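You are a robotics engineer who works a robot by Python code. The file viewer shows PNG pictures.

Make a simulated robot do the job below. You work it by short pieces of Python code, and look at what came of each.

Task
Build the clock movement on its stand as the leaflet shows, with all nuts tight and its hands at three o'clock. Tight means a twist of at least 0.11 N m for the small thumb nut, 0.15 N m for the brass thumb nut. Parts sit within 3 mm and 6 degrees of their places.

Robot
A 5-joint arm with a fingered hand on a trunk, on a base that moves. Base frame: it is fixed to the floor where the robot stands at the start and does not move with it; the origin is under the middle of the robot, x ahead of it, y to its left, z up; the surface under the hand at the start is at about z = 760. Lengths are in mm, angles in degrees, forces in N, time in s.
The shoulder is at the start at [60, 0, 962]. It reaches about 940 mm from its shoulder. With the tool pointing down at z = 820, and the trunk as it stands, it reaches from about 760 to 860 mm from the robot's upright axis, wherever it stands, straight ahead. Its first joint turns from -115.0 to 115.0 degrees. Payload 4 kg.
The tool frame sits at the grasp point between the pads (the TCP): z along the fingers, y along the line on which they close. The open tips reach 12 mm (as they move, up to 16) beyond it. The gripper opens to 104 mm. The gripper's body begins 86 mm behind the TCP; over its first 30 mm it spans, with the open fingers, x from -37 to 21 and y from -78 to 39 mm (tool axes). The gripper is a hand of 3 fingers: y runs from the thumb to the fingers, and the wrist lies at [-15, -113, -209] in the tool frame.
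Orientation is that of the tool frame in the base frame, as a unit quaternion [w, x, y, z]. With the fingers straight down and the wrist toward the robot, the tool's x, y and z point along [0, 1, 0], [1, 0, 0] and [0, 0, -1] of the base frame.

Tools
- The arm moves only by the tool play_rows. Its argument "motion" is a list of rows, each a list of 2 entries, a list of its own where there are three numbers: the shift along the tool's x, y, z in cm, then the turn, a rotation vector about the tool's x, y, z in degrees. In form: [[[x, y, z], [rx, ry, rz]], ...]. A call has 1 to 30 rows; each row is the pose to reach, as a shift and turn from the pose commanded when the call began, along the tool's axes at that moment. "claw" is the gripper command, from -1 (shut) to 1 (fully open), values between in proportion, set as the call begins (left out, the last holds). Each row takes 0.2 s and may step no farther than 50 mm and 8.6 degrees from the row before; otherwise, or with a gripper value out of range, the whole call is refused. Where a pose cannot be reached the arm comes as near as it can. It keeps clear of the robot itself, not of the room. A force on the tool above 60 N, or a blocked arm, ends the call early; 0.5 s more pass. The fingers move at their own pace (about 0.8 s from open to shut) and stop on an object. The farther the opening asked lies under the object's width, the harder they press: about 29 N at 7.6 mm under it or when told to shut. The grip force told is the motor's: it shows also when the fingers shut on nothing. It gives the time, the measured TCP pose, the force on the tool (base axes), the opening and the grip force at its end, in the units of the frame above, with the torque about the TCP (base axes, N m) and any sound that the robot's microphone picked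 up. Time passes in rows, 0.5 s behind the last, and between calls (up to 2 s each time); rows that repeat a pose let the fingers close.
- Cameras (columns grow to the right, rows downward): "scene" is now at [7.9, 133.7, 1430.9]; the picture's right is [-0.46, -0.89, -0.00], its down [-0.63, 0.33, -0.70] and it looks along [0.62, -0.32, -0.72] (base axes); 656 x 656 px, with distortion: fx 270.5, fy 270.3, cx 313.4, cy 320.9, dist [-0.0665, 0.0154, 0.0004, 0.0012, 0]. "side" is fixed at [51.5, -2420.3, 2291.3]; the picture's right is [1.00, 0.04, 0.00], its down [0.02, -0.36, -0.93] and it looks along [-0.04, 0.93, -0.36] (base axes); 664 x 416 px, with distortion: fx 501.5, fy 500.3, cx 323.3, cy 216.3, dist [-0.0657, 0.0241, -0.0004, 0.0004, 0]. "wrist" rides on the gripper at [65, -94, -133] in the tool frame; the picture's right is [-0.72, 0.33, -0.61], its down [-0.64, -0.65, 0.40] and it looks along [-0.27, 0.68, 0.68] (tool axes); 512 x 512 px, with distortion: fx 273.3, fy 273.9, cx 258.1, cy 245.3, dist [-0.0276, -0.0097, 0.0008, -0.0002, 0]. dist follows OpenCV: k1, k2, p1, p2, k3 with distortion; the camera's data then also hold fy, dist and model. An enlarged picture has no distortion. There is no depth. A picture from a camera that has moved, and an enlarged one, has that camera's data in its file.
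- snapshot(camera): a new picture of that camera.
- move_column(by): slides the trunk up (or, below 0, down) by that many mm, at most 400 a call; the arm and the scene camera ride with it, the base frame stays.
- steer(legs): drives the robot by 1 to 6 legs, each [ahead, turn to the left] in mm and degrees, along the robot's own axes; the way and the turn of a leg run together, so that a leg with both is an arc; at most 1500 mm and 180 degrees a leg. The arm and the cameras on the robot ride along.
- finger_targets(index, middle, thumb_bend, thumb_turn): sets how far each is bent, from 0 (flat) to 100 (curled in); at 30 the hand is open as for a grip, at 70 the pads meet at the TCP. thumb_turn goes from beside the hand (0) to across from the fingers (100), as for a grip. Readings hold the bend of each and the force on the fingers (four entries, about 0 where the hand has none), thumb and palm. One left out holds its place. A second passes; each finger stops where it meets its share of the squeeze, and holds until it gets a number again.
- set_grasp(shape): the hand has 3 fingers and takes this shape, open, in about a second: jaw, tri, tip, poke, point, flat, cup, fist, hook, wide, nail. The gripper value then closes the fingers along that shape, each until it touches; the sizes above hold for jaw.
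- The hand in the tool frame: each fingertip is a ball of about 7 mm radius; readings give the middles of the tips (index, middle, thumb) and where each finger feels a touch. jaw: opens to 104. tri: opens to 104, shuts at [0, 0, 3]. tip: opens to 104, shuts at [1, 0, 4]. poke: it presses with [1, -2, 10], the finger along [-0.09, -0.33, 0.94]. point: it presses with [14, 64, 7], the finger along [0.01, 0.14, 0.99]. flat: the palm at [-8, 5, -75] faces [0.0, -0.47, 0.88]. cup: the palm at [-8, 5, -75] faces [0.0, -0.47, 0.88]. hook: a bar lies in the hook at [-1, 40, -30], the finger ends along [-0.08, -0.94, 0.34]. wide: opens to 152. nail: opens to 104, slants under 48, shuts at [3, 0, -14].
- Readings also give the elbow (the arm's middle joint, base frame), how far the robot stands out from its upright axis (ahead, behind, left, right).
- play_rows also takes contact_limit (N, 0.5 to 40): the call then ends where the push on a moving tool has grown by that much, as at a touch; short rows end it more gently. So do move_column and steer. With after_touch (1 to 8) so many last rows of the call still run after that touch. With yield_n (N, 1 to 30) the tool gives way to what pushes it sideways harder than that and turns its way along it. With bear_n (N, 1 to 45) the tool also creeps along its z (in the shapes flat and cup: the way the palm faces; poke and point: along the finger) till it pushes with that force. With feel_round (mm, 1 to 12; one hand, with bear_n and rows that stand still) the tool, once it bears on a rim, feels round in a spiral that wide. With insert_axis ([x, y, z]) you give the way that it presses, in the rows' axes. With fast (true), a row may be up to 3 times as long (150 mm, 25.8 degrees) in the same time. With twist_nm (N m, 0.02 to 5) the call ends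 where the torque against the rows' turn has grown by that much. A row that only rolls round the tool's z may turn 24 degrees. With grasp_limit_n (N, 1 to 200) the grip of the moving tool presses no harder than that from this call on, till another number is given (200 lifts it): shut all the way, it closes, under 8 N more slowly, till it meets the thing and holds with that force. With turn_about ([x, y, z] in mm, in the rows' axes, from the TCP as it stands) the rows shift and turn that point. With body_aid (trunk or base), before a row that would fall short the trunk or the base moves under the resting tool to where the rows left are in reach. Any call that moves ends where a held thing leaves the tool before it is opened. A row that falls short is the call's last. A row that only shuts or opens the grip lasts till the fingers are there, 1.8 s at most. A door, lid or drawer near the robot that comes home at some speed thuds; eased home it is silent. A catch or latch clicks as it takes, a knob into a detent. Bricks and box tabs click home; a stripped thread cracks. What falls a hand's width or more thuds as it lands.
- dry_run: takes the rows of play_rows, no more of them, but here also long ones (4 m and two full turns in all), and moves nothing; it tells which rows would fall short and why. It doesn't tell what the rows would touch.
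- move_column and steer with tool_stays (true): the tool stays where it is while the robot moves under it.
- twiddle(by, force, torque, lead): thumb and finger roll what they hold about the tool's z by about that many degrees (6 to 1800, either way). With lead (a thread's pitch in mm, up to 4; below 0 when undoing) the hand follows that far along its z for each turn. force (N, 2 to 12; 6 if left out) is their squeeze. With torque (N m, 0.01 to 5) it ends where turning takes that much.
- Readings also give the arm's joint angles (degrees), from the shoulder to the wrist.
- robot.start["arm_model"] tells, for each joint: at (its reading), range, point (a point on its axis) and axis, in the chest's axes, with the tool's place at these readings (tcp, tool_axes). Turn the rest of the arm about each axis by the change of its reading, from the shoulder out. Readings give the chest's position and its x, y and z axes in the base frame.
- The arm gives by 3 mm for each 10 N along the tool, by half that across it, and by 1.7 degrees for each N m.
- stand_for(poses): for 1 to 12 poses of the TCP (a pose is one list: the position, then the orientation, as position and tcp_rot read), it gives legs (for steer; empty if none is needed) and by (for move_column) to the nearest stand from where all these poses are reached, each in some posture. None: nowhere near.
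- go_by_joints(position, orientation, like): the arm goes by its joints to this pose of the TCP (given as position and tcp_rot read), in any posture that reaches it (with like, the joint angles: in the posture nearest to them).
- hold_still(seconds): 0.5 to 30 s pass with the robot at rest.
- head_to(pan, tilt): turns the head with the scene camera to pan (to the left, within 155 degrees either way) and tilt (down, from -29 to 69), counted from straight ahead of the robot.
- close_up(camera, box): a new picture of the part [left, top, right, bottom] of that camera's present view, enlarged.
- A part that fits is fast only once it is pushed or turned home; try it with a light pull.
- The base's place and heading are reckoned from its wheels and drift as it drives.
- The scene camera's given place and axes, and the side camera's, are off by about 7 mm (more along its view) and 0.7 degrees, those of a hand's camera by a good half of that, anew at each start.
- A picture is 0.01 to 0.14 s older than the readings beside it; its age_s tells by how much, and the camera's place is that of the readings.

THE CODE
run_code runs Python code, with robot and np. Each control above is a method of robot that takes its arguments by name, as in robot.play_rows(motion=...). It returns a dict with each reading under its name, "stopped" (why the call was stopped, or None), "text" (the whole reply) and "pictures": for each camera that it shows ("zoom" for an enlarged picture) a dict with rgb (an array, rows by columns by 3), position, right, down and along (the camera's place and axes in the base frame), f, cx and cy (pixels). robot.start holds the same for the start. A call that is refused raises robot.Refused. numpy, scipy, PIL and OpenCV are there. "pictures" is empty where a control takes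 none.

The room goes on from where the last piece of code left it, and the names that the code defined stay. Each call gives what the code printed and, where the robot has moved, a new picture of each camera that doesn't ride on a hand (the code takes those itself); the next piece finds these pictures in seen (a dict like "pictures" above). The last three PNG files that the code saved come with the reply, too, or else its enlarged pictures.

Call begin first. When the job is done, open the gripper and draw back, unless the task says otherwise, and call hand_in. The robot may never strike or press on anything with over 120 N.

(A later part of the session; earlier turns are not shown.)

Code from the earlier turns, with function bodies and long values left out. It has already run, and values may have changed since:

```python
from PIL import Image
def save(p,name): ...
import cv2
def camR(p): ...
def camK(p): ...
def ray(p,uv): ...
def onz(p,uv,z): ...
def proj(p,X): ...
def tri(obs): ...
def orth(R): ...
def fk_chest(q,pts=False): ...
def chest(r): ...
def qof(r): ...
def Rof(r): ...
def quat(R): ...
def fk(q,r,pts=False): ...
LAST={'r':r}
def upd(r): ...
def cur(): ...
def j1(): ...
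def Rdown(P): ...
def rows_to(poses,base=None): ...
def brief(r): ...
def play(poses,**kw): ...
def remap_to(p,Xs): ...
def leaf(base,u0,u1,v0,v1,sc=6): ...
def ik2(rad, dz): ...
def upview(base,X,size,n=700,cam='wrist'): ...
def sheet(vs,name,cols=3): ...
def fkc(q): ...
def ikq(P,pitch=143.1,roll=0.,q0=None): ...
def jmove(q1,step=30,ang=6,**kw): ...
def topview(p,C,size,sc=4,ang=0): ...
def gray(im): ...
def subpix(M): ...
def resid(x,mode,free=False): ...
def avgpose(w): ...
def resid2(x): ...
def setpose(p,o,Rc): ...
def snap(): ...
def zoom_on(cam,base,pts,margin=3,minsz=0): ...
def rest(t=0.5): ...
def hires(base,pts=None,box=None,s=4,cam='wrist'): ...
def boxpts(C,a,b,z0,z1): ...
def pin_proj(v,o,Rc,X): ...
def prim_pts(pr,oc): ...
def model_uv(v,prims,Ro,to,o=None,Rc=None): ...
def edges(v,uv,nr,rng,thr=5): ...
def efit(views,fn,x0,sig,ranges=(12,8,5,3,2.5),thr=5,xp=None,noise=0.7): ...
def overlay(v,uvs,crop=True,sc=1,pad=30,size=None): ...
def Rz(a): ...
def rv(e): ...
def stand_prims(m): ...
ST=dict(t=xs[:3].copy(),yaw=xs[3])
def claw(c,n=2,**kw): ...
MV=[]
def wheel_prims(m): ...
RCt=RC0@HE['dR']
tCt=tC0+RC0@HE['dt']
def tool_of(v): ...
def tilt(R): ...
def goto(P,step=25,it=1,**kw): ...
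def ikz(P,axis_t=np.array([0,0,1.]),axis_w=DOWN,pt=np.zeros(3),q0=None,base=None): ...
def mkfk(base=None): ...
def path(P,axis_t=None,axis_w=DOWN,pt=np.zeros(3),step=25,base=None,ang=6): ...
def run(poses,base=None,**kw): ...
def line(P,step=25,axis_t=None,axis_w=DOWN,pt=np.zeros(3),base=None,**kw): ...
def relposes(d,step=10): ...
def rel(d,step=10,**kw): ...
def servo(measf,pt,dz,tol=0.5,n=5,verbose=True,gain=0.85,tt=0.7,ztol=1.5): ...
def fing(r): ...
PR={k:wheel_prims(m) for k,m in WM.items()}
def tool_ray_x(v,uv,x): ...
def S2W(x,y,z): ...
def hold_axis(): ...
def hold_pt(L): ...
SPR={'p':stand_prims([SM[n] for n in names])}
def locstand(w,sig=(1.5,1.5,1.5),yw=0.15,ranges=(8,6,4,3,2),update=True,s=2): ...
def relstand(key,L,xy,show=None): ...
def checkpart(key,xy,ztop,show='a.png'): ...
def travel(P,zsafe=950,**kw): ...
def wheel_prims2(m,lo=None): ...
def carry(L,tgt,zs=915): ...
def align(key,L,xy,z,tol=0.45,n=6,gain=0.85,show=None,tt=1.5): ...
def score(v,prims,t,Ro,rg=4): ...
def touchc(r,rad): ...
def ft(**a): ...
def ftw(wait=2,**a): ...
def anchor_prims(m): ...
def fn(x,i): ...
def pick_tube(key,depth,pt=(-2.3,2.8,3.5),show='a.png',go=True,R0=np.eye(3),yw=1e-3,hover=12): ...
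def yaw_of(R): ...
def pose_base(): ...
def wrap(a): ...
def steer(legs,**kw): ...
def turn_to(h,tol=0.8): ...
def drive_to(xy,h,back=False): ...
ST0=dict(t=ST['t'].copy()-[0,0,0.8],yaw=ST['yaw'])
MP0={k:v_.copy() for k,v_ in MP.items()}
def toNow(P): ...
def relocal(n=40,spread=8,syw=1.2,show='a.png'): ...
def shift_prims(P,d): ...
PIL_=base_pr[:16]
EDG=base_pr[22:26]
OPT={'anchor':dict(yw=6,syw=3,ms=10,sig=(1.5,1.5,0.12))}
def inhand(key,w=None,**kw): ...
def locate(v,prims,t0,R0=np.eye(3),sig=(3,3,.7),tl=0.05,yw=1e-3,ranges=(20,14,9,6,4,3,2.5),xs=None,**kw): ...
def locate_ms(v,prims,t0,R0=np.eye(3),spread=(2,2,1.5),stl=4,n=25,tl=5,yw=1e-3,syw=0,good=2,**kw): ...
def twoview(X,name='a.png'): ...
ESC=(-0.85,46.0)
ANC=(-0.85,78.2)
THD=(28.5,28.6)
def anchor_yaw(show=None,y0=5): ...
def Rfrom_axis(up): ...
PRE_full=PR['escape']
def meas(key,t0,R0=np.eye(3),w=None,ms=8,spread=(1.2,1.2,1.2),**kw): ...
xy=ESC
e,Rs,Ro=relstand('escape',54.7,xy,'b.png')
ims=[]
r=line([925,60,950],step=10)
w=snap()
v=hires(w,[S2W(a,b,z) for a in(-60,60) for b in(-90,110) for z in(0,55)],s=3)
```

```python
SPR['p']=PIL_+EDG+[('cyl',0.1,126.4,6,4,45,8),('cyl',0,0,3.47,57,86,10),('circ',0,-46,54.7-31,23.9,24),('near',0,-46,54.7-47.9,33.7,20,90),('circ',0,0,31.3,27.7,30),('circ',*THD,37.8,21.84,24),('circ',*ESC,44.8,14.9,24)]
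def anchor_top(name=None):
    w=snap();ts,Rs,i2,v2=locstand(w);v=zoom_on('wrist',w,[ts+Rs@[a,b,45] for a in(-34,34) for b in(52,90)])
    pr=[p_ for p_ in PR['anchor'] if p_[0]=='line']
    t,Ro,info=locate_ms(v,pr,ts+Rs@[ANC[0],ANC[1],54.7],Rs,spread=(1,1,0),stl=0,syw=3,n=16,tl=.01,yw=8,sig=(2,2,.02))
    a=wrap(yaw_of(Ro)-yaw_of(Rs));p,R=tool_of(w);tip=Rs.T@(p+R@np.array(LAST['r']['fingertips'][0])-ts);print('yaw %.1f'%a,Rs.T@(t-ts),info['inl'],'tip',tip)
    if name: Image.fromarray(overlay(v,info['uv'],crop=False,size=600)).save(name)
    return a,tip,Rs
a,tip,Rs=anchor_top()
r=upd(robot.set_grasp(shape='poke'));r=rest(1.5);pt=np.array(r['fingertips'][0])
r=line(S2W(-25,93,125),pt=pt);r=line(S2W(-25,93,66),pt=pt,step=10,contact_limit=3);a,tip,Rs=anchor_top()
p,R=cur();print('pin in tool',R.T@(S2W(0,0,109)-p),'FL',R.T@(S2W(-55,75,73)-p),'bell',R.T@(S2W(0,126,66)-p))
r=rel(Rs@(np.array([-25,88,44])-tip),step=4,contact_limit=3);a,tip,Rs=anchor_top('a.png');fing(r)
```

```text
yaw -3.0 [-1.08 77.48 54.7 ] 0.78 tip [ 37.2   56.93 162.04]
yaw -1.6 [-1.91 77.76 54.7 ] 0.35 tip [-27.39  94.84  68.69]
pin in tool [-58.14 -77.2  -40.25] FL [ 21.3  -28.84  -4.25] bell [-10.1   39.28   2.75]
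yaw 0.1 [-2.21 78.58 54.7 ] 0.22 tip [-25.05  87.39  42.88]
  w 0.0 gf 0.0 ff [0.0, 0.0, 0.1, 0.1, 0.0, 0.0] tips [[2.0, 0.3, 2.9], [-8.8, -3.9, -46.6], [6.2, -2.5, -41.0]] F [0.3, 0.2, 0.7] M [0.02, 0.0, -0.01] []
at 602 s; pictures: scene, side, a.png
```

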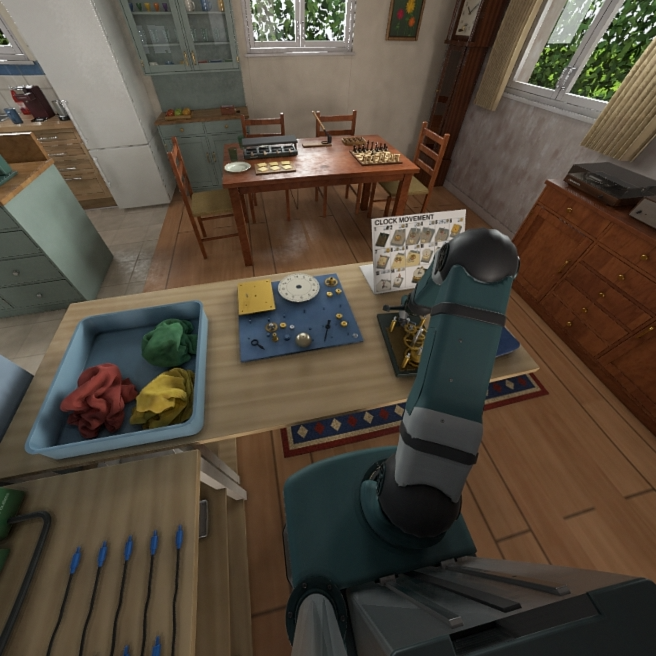

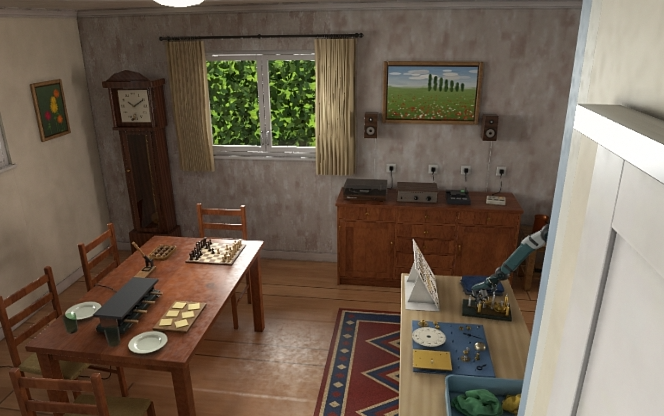

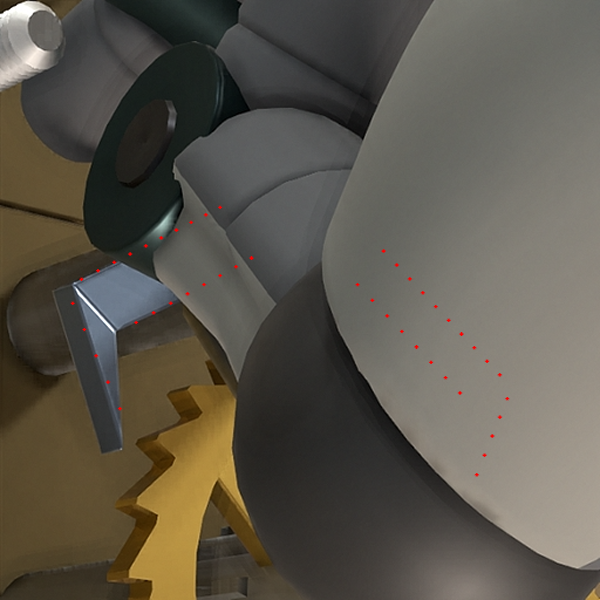

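```python
prL=[('line',[-27.7,-11.5,-9.94],[-21.6,-20.5,-9.94],10)]
ims=[]
def pallet():
    w=snap();ts,Rs,i2,v2=locstand(w);v=zoom_on('wrist',w,[ts+Rs@[a,b,45] for a in(-36,-8) for b in(45,78)],minsz=86)
    im,f=topview(v,ts+Rs@[-24,62,44.8],30,12,yaw_of(Rs)-90);p,R=tool_of(w);tip=Rs.T@(p+R@np.array(LAST['r']['fingertips'][0])-ts)
    for g in range(0,360,60): im[g,::4]=255;im[::4,g]=255
    ims.append(im);print(tip,i2['inl']);return im,tip,Rs
im0,tip,Rs=pallet()
def shift(a,b):
    A=gray(a)[70:230,110:230];M=cv2.matchTemplate(gray(b)[30:270,70:270],A,cv2.TM_CCOEFF_NORMED);x,y,s=subpix(M);return (x-40)/12,(y-40)/12,s
r=rel(Rs@np.array([0,-5.5,0]),step=1.5,contact_limit=2.5);im,tip,Rs=pallet();print(shift(im0,im))
sheet(ims,'a.png',2)
```

```text
[-25.04  87.39  42.87] 0.33
[-24.56  82.27  43.05] 0.33
(np.float64(-0.0023709329155584178), np.float64(0.005059264600276947), np.float32(0.4232134))
at 604 s; pictures: scene, side, a.png
```

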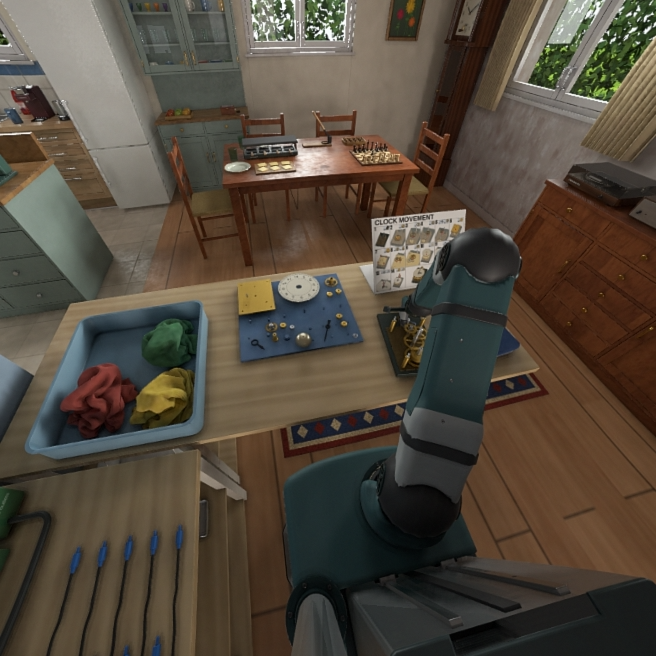

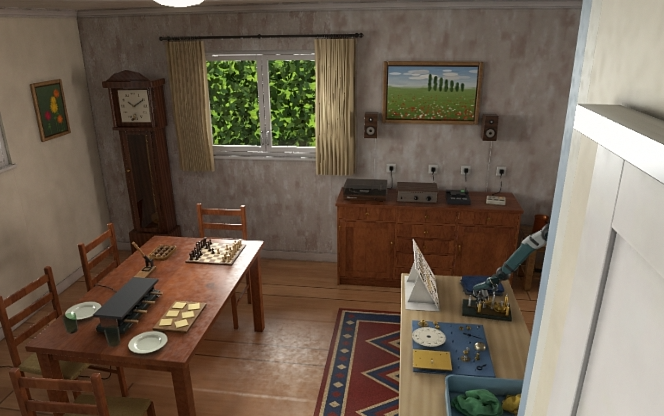

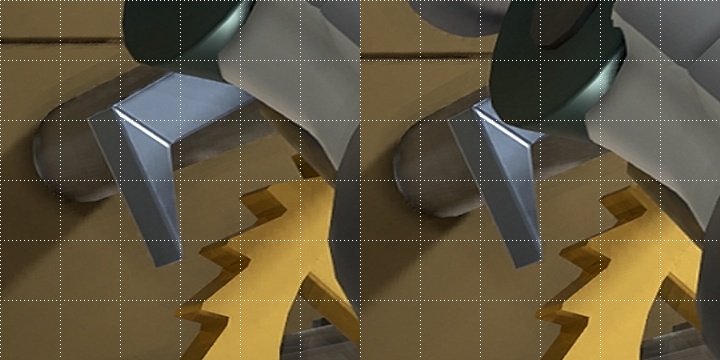

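```python
def shift(a,b):
    f=lambda im:cv2.medianBlur(np.ascontiguousarray(im[...,2]),5).astype(np.float32)
    A=f(a)[190:275,130:192];M=cv2.matchTemplate(f(b)[170:315,110:232],A,cv2.TM_CCOEFF_NORMED);x,y,s=subpix(M);return np.array([(x-20)/12,(y-20)/12,s])
ims=[im0]
for k in range(7):
    r=rel(Rs@np.array([0,-0.8,0]),contact_limit=2.5);im,tip,Rs=pallet();s_=shift(im0,im);print(s_)
    if np.hypot(*s_[:2])>0.9 or r['stopped']: break
r=rel(Rs@np.array([0,6,0]),step=3);r=rel([0,0,85],step=10,contact_limit=4);r=line([925,60,950],step=15)
a,tip,Rs=anchor_top('b.png');sheet(ims,'a.png',4)
```

```text
[-24.6   81.36  42.51] 0.32
[0.08 0.13 0.97]
[-24.76  80.38  42.41] 0.32
[0.01 0.01 0.98]
[-24.73  79.96  42.85] 0.32
[0.08 0.1  0.98]
[-24.76  79.95  42.92] 0.31
[0.1  0.05 0.98]
[-24.04  78.83  43.74] 0.33
[0.08 0.13 0.98]
[-24.05  78.64  43.73] 0.32
[0.07 0.52 0.97]
[-23.44  76.54  43.39] 0.3
[2.27 2.5  0.59]
yaw 2.8 [-1.   77.14 54.7 ] 0.72 tip [ 28.43  27.48 163.37]
at 613 s; pictures: scene, side, b.png, a.png
```

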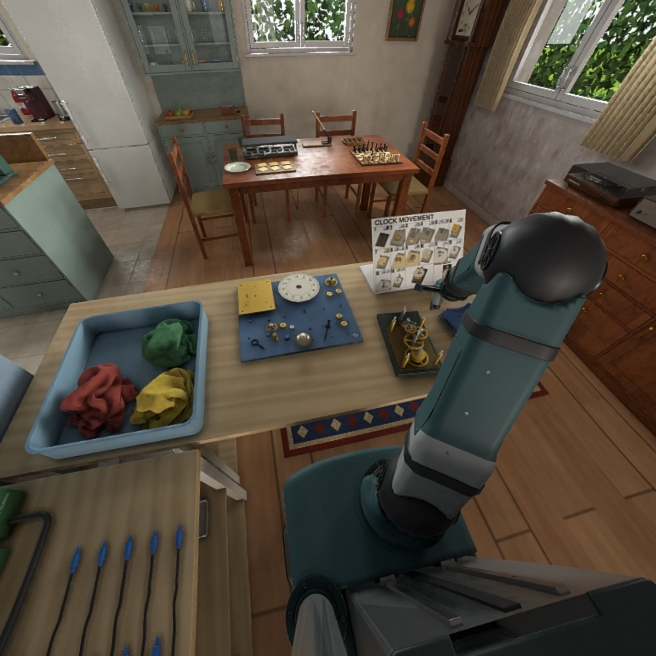

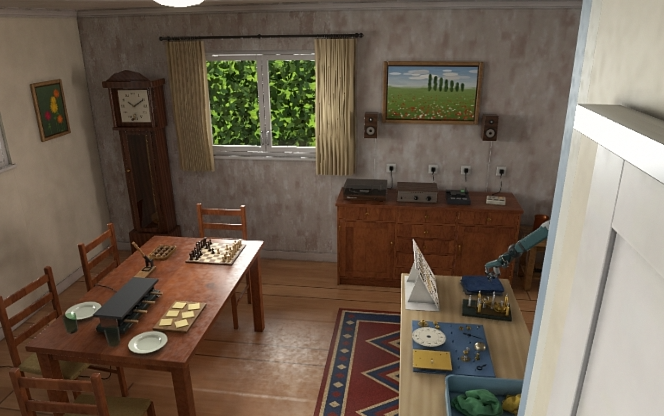

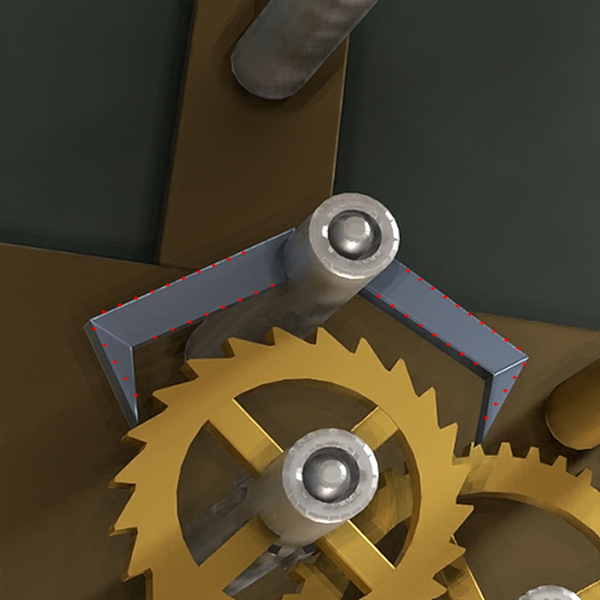

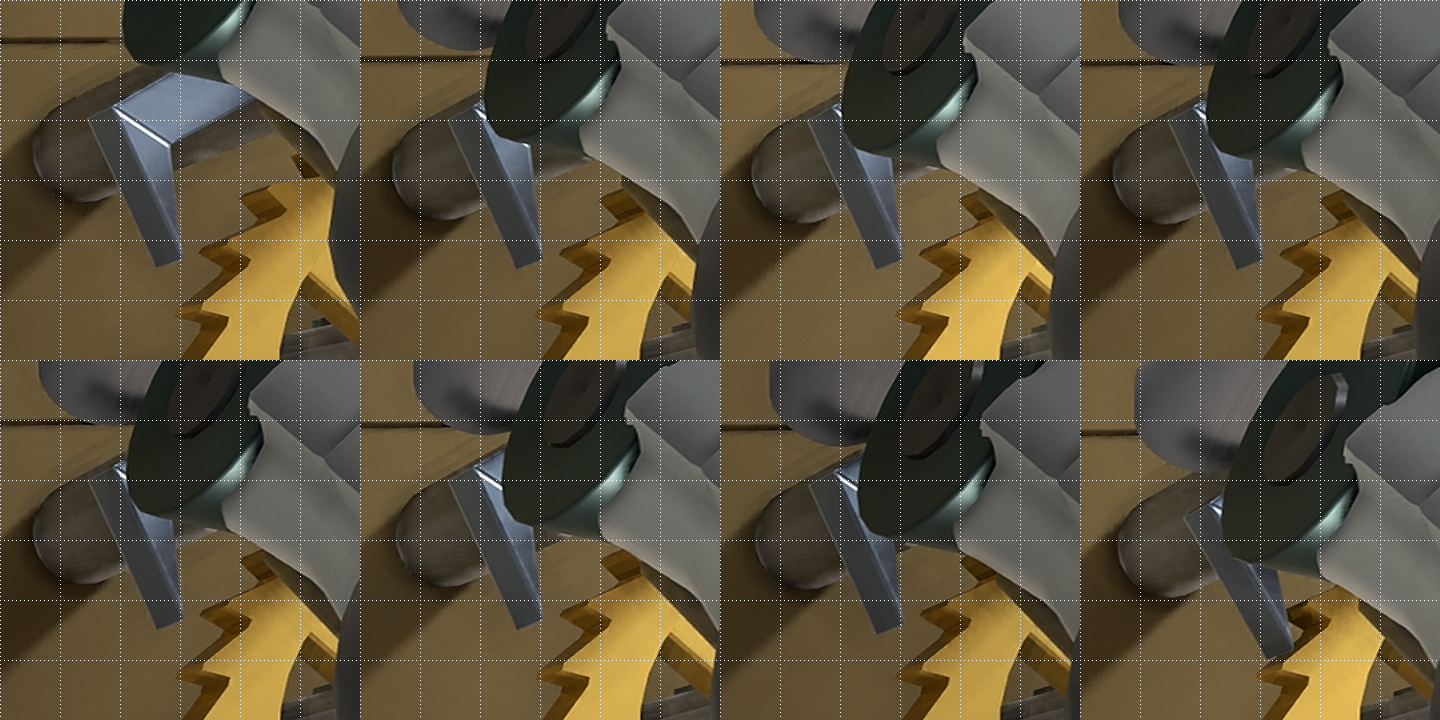

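```python
pt=np.array(LAST['r']['fingertips'][0])
r=line(S2W(22,93,125),pt=pt);r=line(S2W(22,93,66),pt=pt,step=10,contact_limit=3);a,tip,Rs=anchor_top()
p,R=cur();print('pin in tool',R.T@(S2W(0,0,109)-p),'FR',R.T@(S2W(55,75,73)-p),'bell',R.T@(S2W(0,126,66)-p))
r=rel(Rs@(np.array([22,88,44])-tip),step=4,contact_limit=3);a,tip,Rs=anchor_top()
r=rel(Rs@np.array([0,-(tip[1]-82.5),0]),step=1.5,contact_limit=2.5);a,tip,Rs=anchor_top()
for k in range(12):
    if a<1.6 or r['stopped']: break
    r=rel(Rs@np.array([0,-0.45,0]),contact_limit=2.5);a,tip,Rs=anchor_top()
r=rel(Rs@np.array([0,6,0]),step=3);r=rel([0,0,85],step=10,contact_limit=4);r=line([925,60,950],step=15)
a,tip,Rs=anchor_top('a.png')
```

```text
yaw 3.0 [-1.04 77.31 54.7 ] 0.85 tip [22.46 93.14 67.5 ]
pin in tool [-18.06 -92.64 -40.23] FR [-33.07  -0.83  -4.3 ] bell [39.08 19.73  2.56]
yaw 2.7 [-0.69 77.43 54.7 ] 0.76 tip [21.88 88.32 45.44]
yaw 3.5 [-1.14 77.44 54.7 ] 0.65 tip [21.07 82.67 44.5 ]
yaw 2.7 [-0.71 77.44 54.7 ] 0.67 tip [21.12 82.22 44.58]
yaw 3.5 [-1.15 77.45 54.7 ] 0.67 tip [20.98 81.8  44.47]
yaw 3.5 [-1.16 77.44 54.7 ] 0.63 tip [21.01 81.33 44.49]
yaw 3.5 [-1.16 77.43 54.7 ] 0.63 tip [21.   81.33 44.52]
yaw 3.5 [-1.14 77.44 54.7 ] 0.67 tip [20.82 80.63 44.32]
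yaw 2.7 [-1.04 77.24 54.7 ] 0.63 tip [21.58 79.74 44.34]
yaw 3.3 [-1.13 77.44 54.7 ] 0.72 tip [21.92 79.42 44.24]
yaw 1.8 [-0.92 77.36 54.7 ] 0.67 tip [21.85 78.8  44.84]
yaw 0.6 [-0.86 77.28 54.7 ] 0.67 tip [21.88 78.46 45.14]
yaw 0.7 [-1.29 76.96 54.7 ] 0.74 tip [ 28.45  29.27 161.76]
at 631 s; pictures: scene, side, a.png
```

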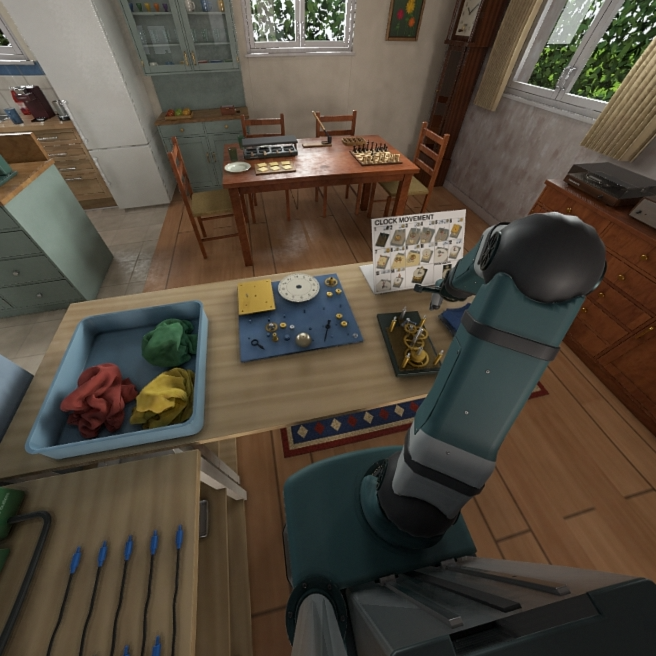

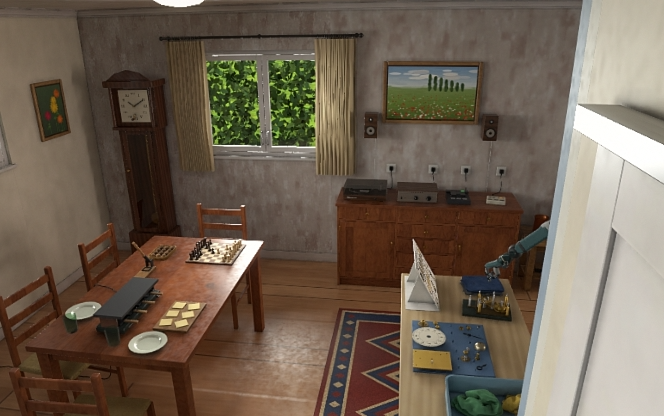

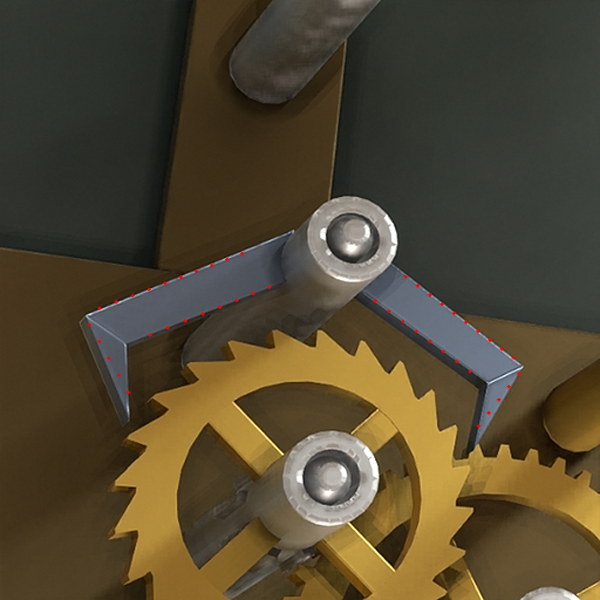

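```python
r=line([850,-300,960],step=30);r=upd(robot.set_grasp(shape='jaw'));r=claw(-0.5,4)
for roll in[-110,-90,90]:
    q=ikq(np.array([800,-400,905.]),103,roll);p,R=fkc(q);print(roll,q,p+R@tCt,(R@RCt)[:,2],[ (p+R@np.array(a))[2].round() for a in[(0,0,0),(0,60,-60),(0,-70,-100),(-15,-113,-209)]])
```

```text
-110 [ -18.93   47.2   123.27  -67.47 -110.  ] [ 954.25 -325.99  879.34] [-0.85 -0.52 -0.01] [np.float64(905.0), np.float64(880.0), np.float64(932.0), np.float64(961.0)]
-90 [-18.64  45.18 123.55 -65.72 -90.  ] [ 962.56 -348.65  875.56] [-0.9  -0.44  0.05] [np.float64(905.0), np.float64(908.0), np.float64(933.0), np.float64(973.0)]
90 [-11.89  49.94 122.7  -69.64  90.  ] [ 936.52 -372.97 1007.76] [-0.87 -0.02 -0.49] [np.float64(905.0), np.float64(908.0), np.float64(933.0), np.float64(945.0)]
at 637 s; pictures: scene, side
```

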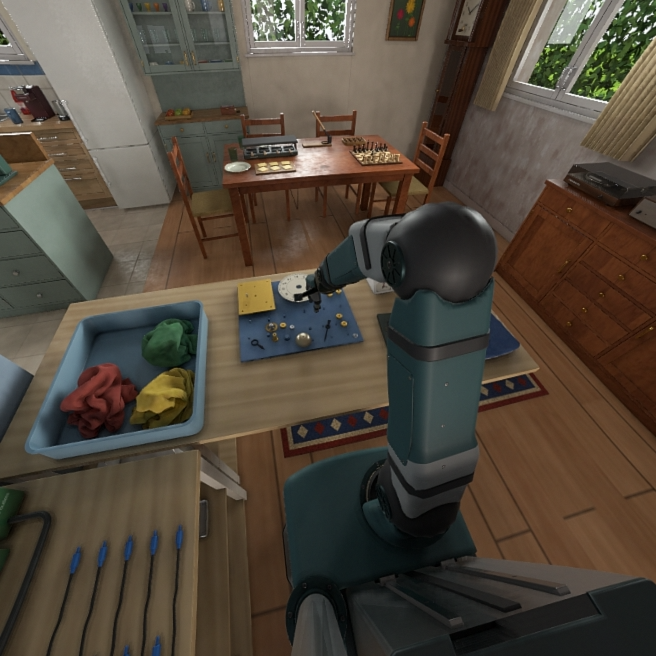

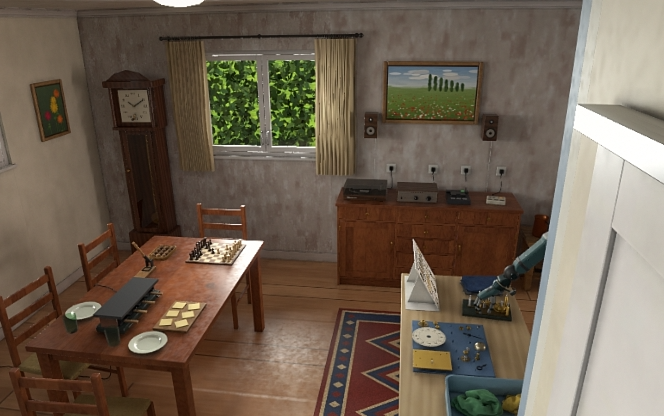

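```python
r=jmove(ikq(np.array([810,-400,930.]),103,-90));brief(r)
r=jmove(ikq(np.array([810,-400,845.]),103,-90),step=12,contact_limit=5);brief(r);r=rest()
w=snap();print(w['position'])
LV=[upview(w,toNow([650,-486,778]),190,1000),upview(w,toNow([601,-306,780]),190,1000)]
Image.fromarray(np.vstack([LV[0]['rgb'][330:680],LV[1]['rgb'][330:680]])).save('a.png')
```

```text
t 642.1 pos [809.0, -401.7, 930.0] F [-0.6, 0.2, -0.2] M [-0.01, 0.02, -0.01] w 25.5 gf 0.0 q [-19.   40.3 126.8 -63.9 -89.9] stop None
t 646.0 pos [809.9, -400.2, 846.0] F [0.0, 0.1, -1.0] M [0.02, 0.0, -0.02] w 25.5 gf 0.1 q [-18.8  55.  120.9 -72.7 -90. ] stop None
[ 973.16 -349.61  815.65]
at 647 s; pictures: scene, side, a.png
```

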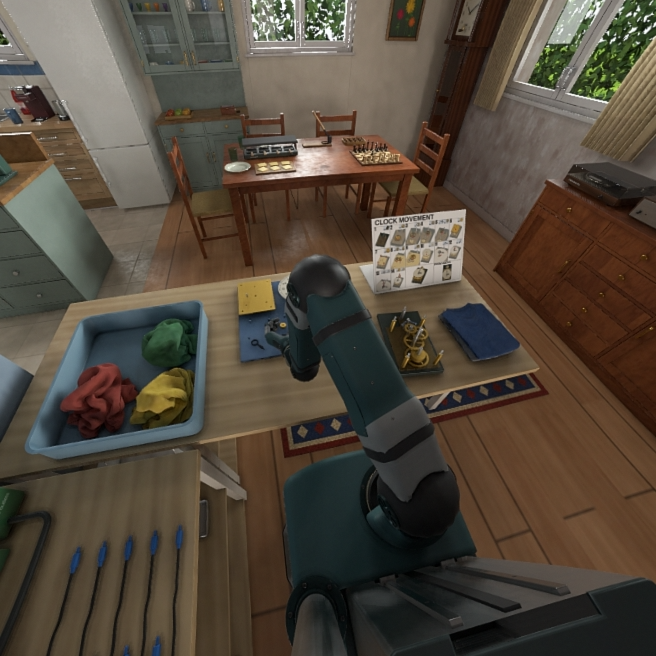

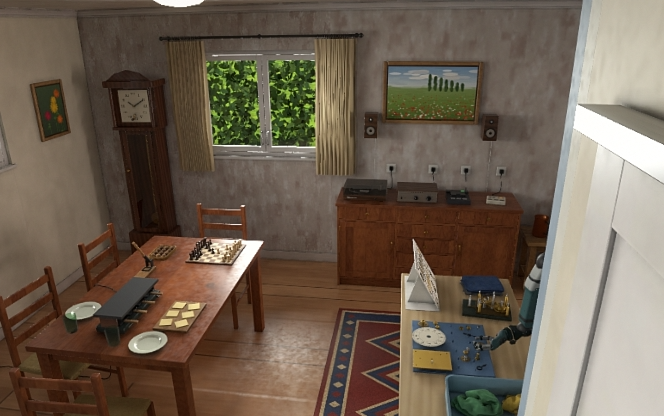

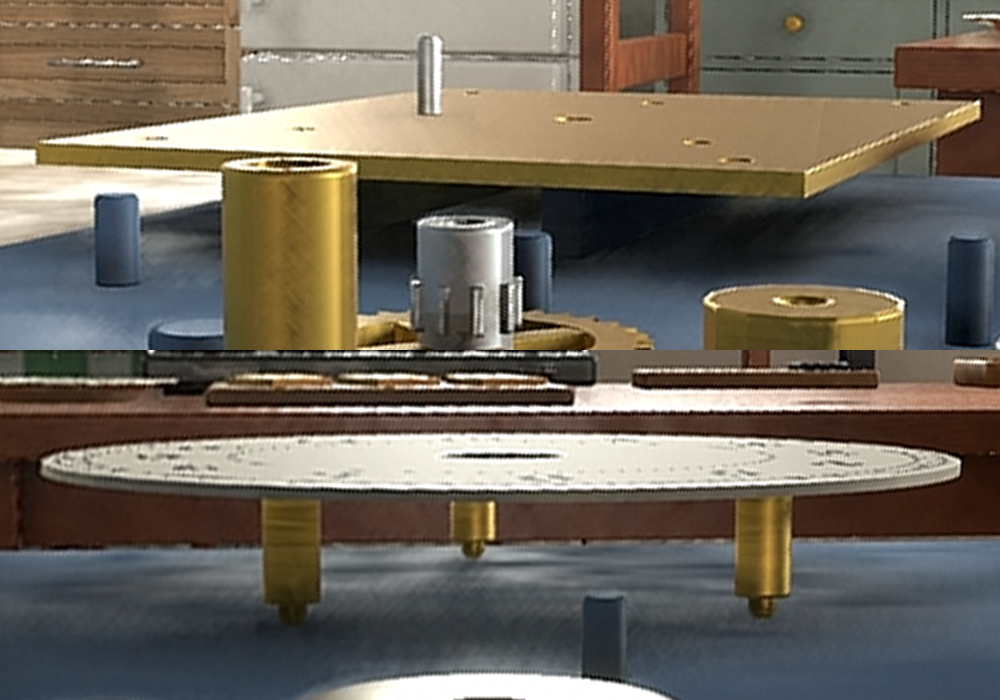

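```python
def bright(im,g=0.45): return (255*(im/255.)**g).astype(np.uint8)
LV2=[LV[0]]
r=jmove(ikq(np.array([810,-520,842.]),103,-90),step=15,contact_limit=5);r=rest();w=snap();print(w['position'])
LV2.append(upview(w,toNow([650,-486,778]),190,1000))
Image.fromarray(np.vstack([bright(v['rgb'][350:680]) for v in LV2])).save('a.png')
```

```text
[ 961.71 -439.37  811.94]
at 652 s; pictures: scene, side, a.png
```

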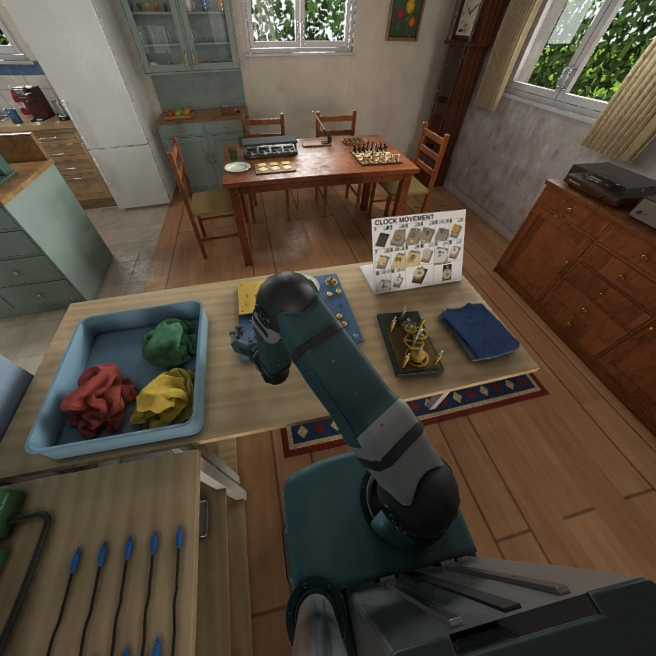

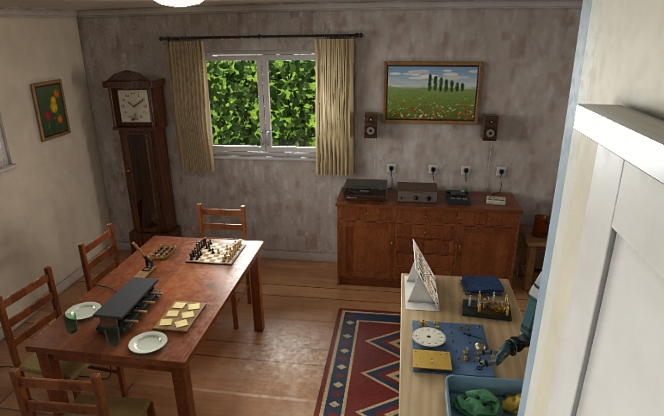

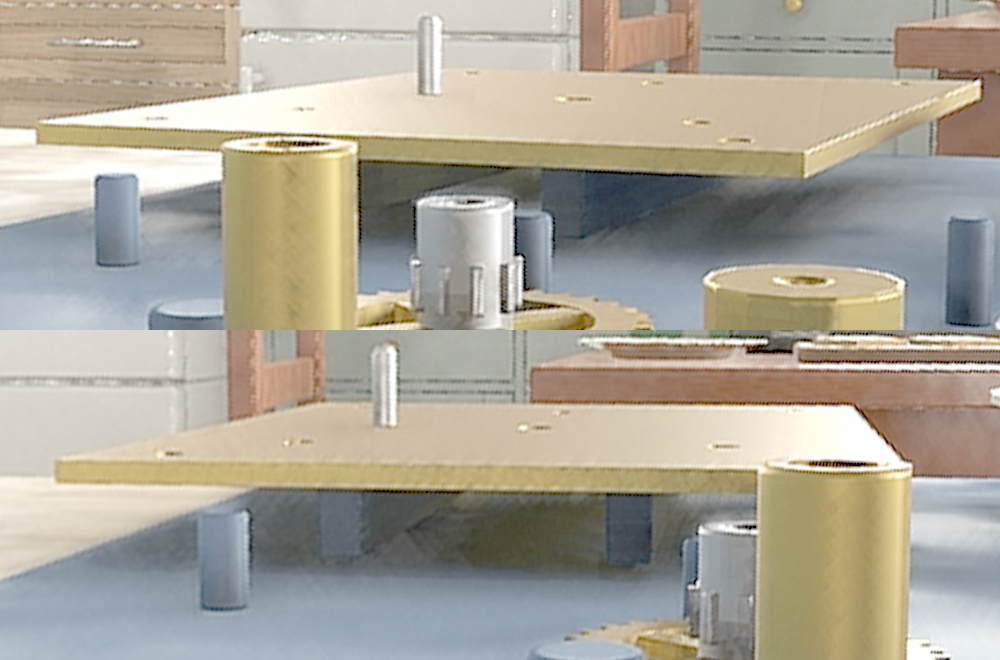

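```python
r=jmove(ikq(np.array([810,-450,930.]),103,-90));r=jmove(ikq(np.array([760,-420,900.])))
r=upd(robot.set_grasp(shape='poke'));r=rest(1.5);pt=np.array(r['fingertips'][0])
r=line([760,-410,890]);w=snap()
# plate model: origin at the centre hole on the top face
V=[MV[0],MV[1],MV[3]]
def plate_prims(m):
    fx,fy,ty,sx,rh,rc,rf=m;P=[('circ',0,0,0,rc,12)]
    for a in(-1,1):
        P+=[('circ',a*fx,-fy,0,rf,10)]
        for b in(-1,1): P+=[('circ',a*55,b*75,0,rh,10)]
    P+=[('circ',0,ty,0,rf,10),('cyl',sx,0,2.5,2,15,6)]
    c=[(-70,-90,0),(70,-90,0),(70,90,0),(-70,90,0)]
    return P+[('line',c[i],c[(i+1)%4],24) for i in range(4)]
Rp=Rz(90.6);print([Rp.T@(onz(MV[1],uv,785.3)-MP0['pC']) for uv in[(627,612),(479,443),(723,438),(584,420)]])
def fn(x,i): return model_uv(V[i],plate_prims(x[4:11]),Rz(x[3]),x[:3],V[i]['position']+x[11+3*i:14+3*i])
x,info=efit(V,fn,np.r_[MP0['pC'],90.6,42,48,62,-33,3,3.9,2.9,np.zeros(9)],np.r_[1,1,1,1,2,2,2,1,.3,.3,.3,np.full(9,.5)],ranges=(12,8,6,4,3,2.5));print(x[:11],info['inl'])
Image.fromarray(overlay(V[1],fn(x,1)[0],size=700)).save('a.png')
```

```text
[array([ 39.85, -44.84,  -0.05]), array([-40.21, -44.83,  -0.05]), array([ 0.01, 55.24, -0.05]), array([-32.01,   0.6 ,  -0.05])]
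[ 611.1  -486.15  785.39   90.53   41.25   47.67   58.04  -33.12    2.86    3.85    0.14] 0.79
at 661 s; pictures: scene, side, a.png
```

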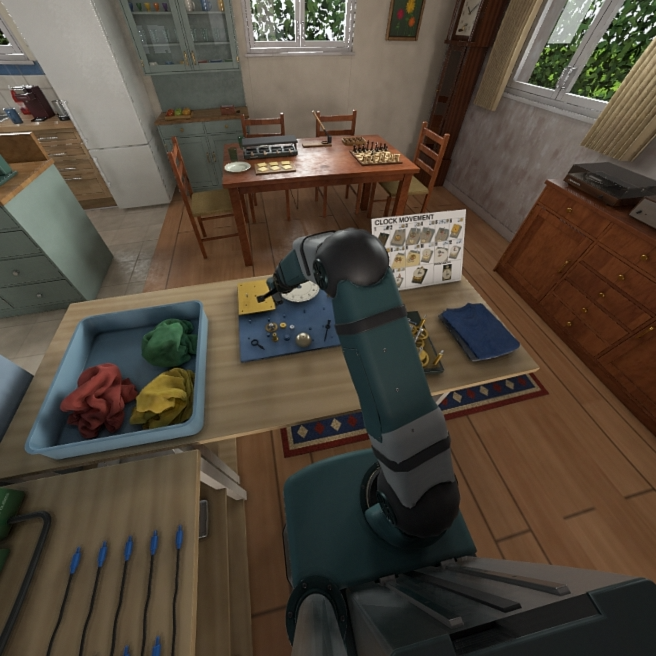

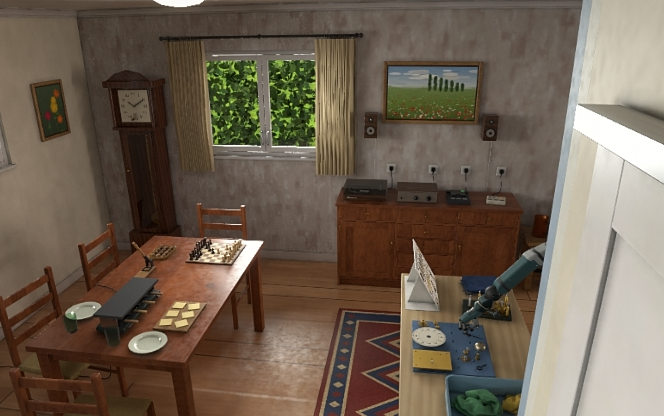

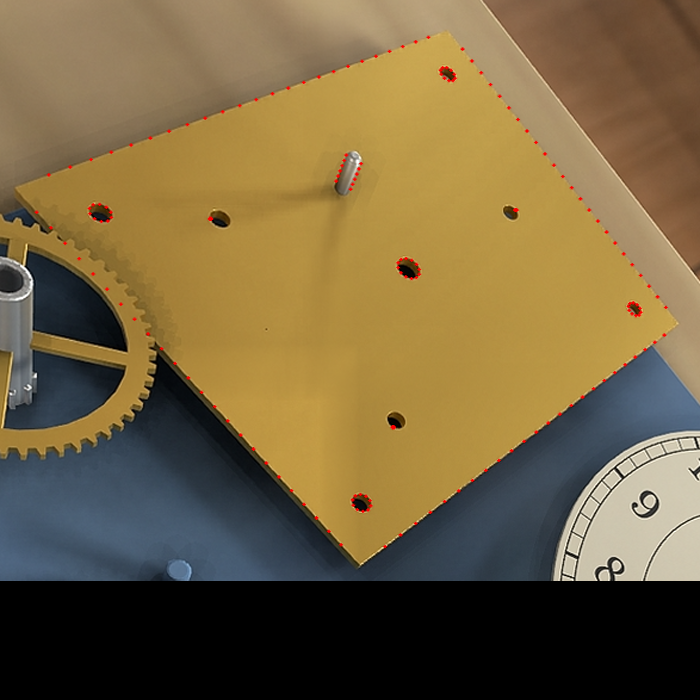

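```python
PR['plate']=plate_prims([40,45,55,-33.1,2.88,3.87,2.88]);MP0['plate']=x[:3].copy();PY0=x[3]
PL=dict(t=toNow(MP0['plate']),yaw=PY0+ST['yaw']-ST0['yaw'])
def locplate(w,t0,R0,s=2,ms=6,**kw):
    P=[t0+R0@[a,b,0] for a in(-72,72) for b in(-92,92)];v=hires(w,P,s=s)
    t,Ro,info=locate_ms(v,PR['plate'],t0,R0,n=ms,**{**dict(spread=(2,2,.3),stl=0,syw=.5,tl=.05,yw=2,sig=(4,4,.7),ranges=(10,7,5,3,2)),**kw});return t,Ro,info,v
t,Ro,info,v=locplate(w,PL['t'],Rz(PL['yaw']));print(t-PL['t'],yaw_of(Ro),info['inl']);PL.update(t=t,yaw=yaw_of(Ro))
def P2W(x,y,z): return PL['t']+Rz(PL['yaw'])@np.array([x,y,z],float)
r=line(P2W(60,-55,30),pt=pt);r=line(P2W(60,-55,12),pt=pt,step=5)
def meanF(t=1.5):
    r=rest(t);return np.array(r.get('mean force',r['ft_force']))
f0=meanF();print(f0)
for k in range(9):
    r=rel([0,0,-1.0],contact_limit=12);f=meanF(1)-f0;print(r['position'][2],f,LAST['r']['finger forces'][0],LAST['r']['fingertips'][0])
    if f[2]>11: break
```

```text
[-0.36  0.16 -0.65] 90.75843664149345 1.0
[-0.04 -0.01 -0.17]
799.6 [0.14 0.15 0.26] 0.0 [2.2, 0.2, 3.4]
797.3 [-0.53  0.13  2.68] 2.3 [2.2, 0.2, 3.4]
798.9 [0.31 0.47 3.19] 2.4 [2.5, 1.2, 1.6]
797.6 [1.72 0.15 4.02] 4.9 [1.6, -0.1, 3.7]
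798.2 [2.16 1.18 7.11] 7.0 [1.6, -0.1, 3.7]
796.7 [2.23 1.3  9.64] 9.2 [2.1, -1.5, 2.7]
796.7 [ 2.42  1.03 10.45] 10.1 [2.5, 1.2, 3.4]
796.6 [ 2.32  1.33 10.26] 10.3 [2.5, 1.2, 3.4]
795.7 [1.62 0.69 9.91] 10.6 [1.5, 1.6, 3.0]
at 680 s; pictures: scene, side, 1248_zoom.png
```

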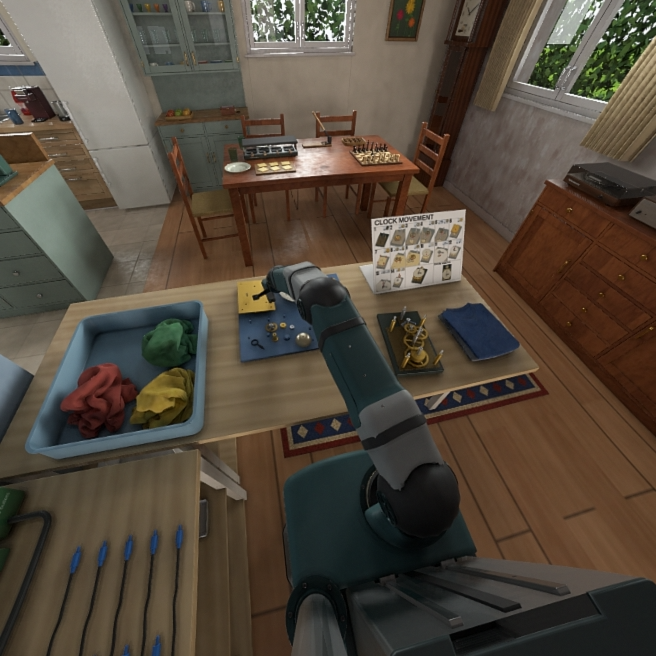

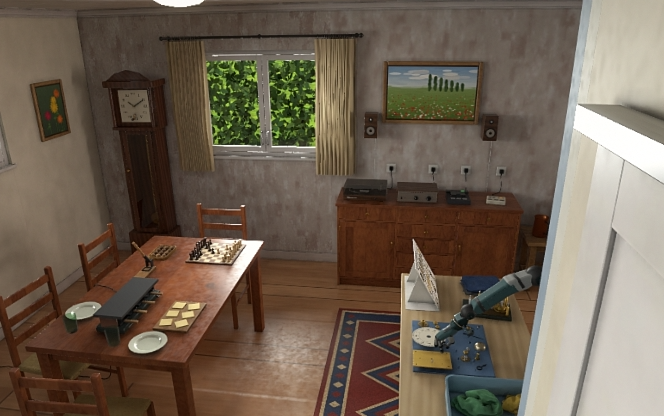

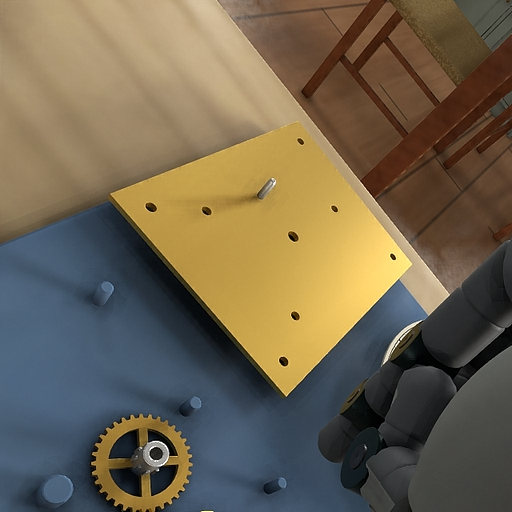

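```python
w=snap();t,Ro,info,v=locplate(w,PL['t'],Rz(PL['yaw']),tl=2,stl=.5,sig=(2,2,2));print(t-PL['t'],tilt(Ro),info['inl'])
r=rel([0,0,10],step=1);r=rel([0,0,50],step=10)
w=snap();t,Ro,info,v=locplate(w,PL['t'],Rz(PL['yaw']),tl=2,stl=.5,sig=(2,2,2));print(t-PL['t'],tilt(Ro),yaw_of(Ro),info['inl'])
Image.fromarray(overlay(v,info['uv'],size=600)).save('a.png')
```

```text
[-1.19  0.53  2.76] [0.06 4.39] 0.89
[ 0.14 -0.12  1.22] [0.02 0.03] 91.02178558382153 0.97
at 684 s; pictures: scene, side, a.png
```

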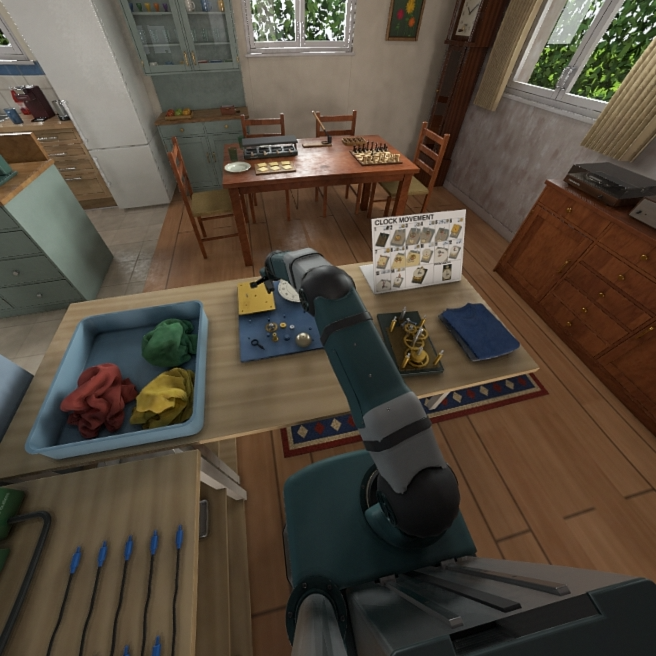

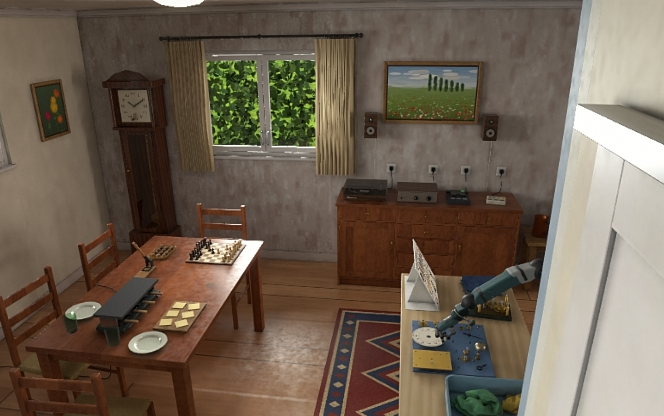

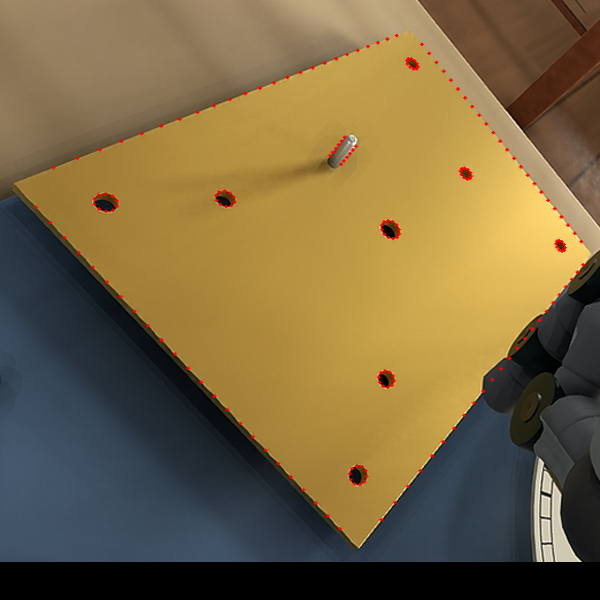

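```python
PL.update(t=t-[0,0,0.7],yaw=yaw_of(Ro))
X,e=tri([(LV2[0],(585,238+350)),(LV2[1],(652,563-330+350))]);print(Rz(PL['yaw']).T@(X-PL['t']),e)
for v_,uv in[(LV2[0],(585,588)),(LV2[1],(652,583)),(LV2[1],(608,583)),(LV2[1],(320,577)),(LV2[1],(364,577))]: print(Rz(PL['yaw']).T@(onz(v_,uv,767.3)-PL['t']))
r=line([800,-400,960]);r=upd(robot.set_grasp(shape='wide'));r=rest(2);fing(r)
r=jmove(ikq(np.array([820,-480,1000.]),115,-90));r=claw(0.87,4);fing(r)
s_=robot.snapshot(camera='scene')['pictures']['scene'];p,R=cur()
z=zoom_on('scene',s_,[p+R@[0,a,b] for a in(-105,105) for b in(-110,15)])
g=np.arange(-110,110,.25);h=np.arange(-130,20,.25);Y,Z=np.meshgrid(g,h);im=remap_to(z,p+Y[...,None]*R[:,1]+Z[...,None]*R[:,2]);Image.fromarray(im).save('a.png');print(R.T@(s_['position']-p))
```

```text
[ 31.01 -78.89 -16.94] [0.17, 0.17]
[ 27.07 -67.73 -18.84]
[ 30.21 -64.84 -18.84]
[ 22.65 -65.94 -18.84]
[-28.63 -66.08 -18.84]
[-20.89 -64.95 -18.84]
  w 151.6 gf 0.2 ff [0.0, 0.0, 0.1, 0.0, 0.1, 0.1] tips [[6.2, 83.7, -15.7], [-11.5, 82.7, -14.0], [0.1, -83.3, -15.2]] F [0.6, 0.3, 0.5] M [0.02, -0.01, -0.02] []
  w 142.3 gf 0.1 ff [0.1, 0.1, 0.1, 0.1, 0.1, 0.0] tips [[6.2, 73.6, -8.6], [-10.4, 76.8, -9.0], [-0.3, -74.6, -7.6]] F [0.1, 0.3, -0.4] M [0.03, -0.02, 0.03] []
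[-269.33 -294.66 -717.13]
at 695 s; pictures: scene, side, a.png
```

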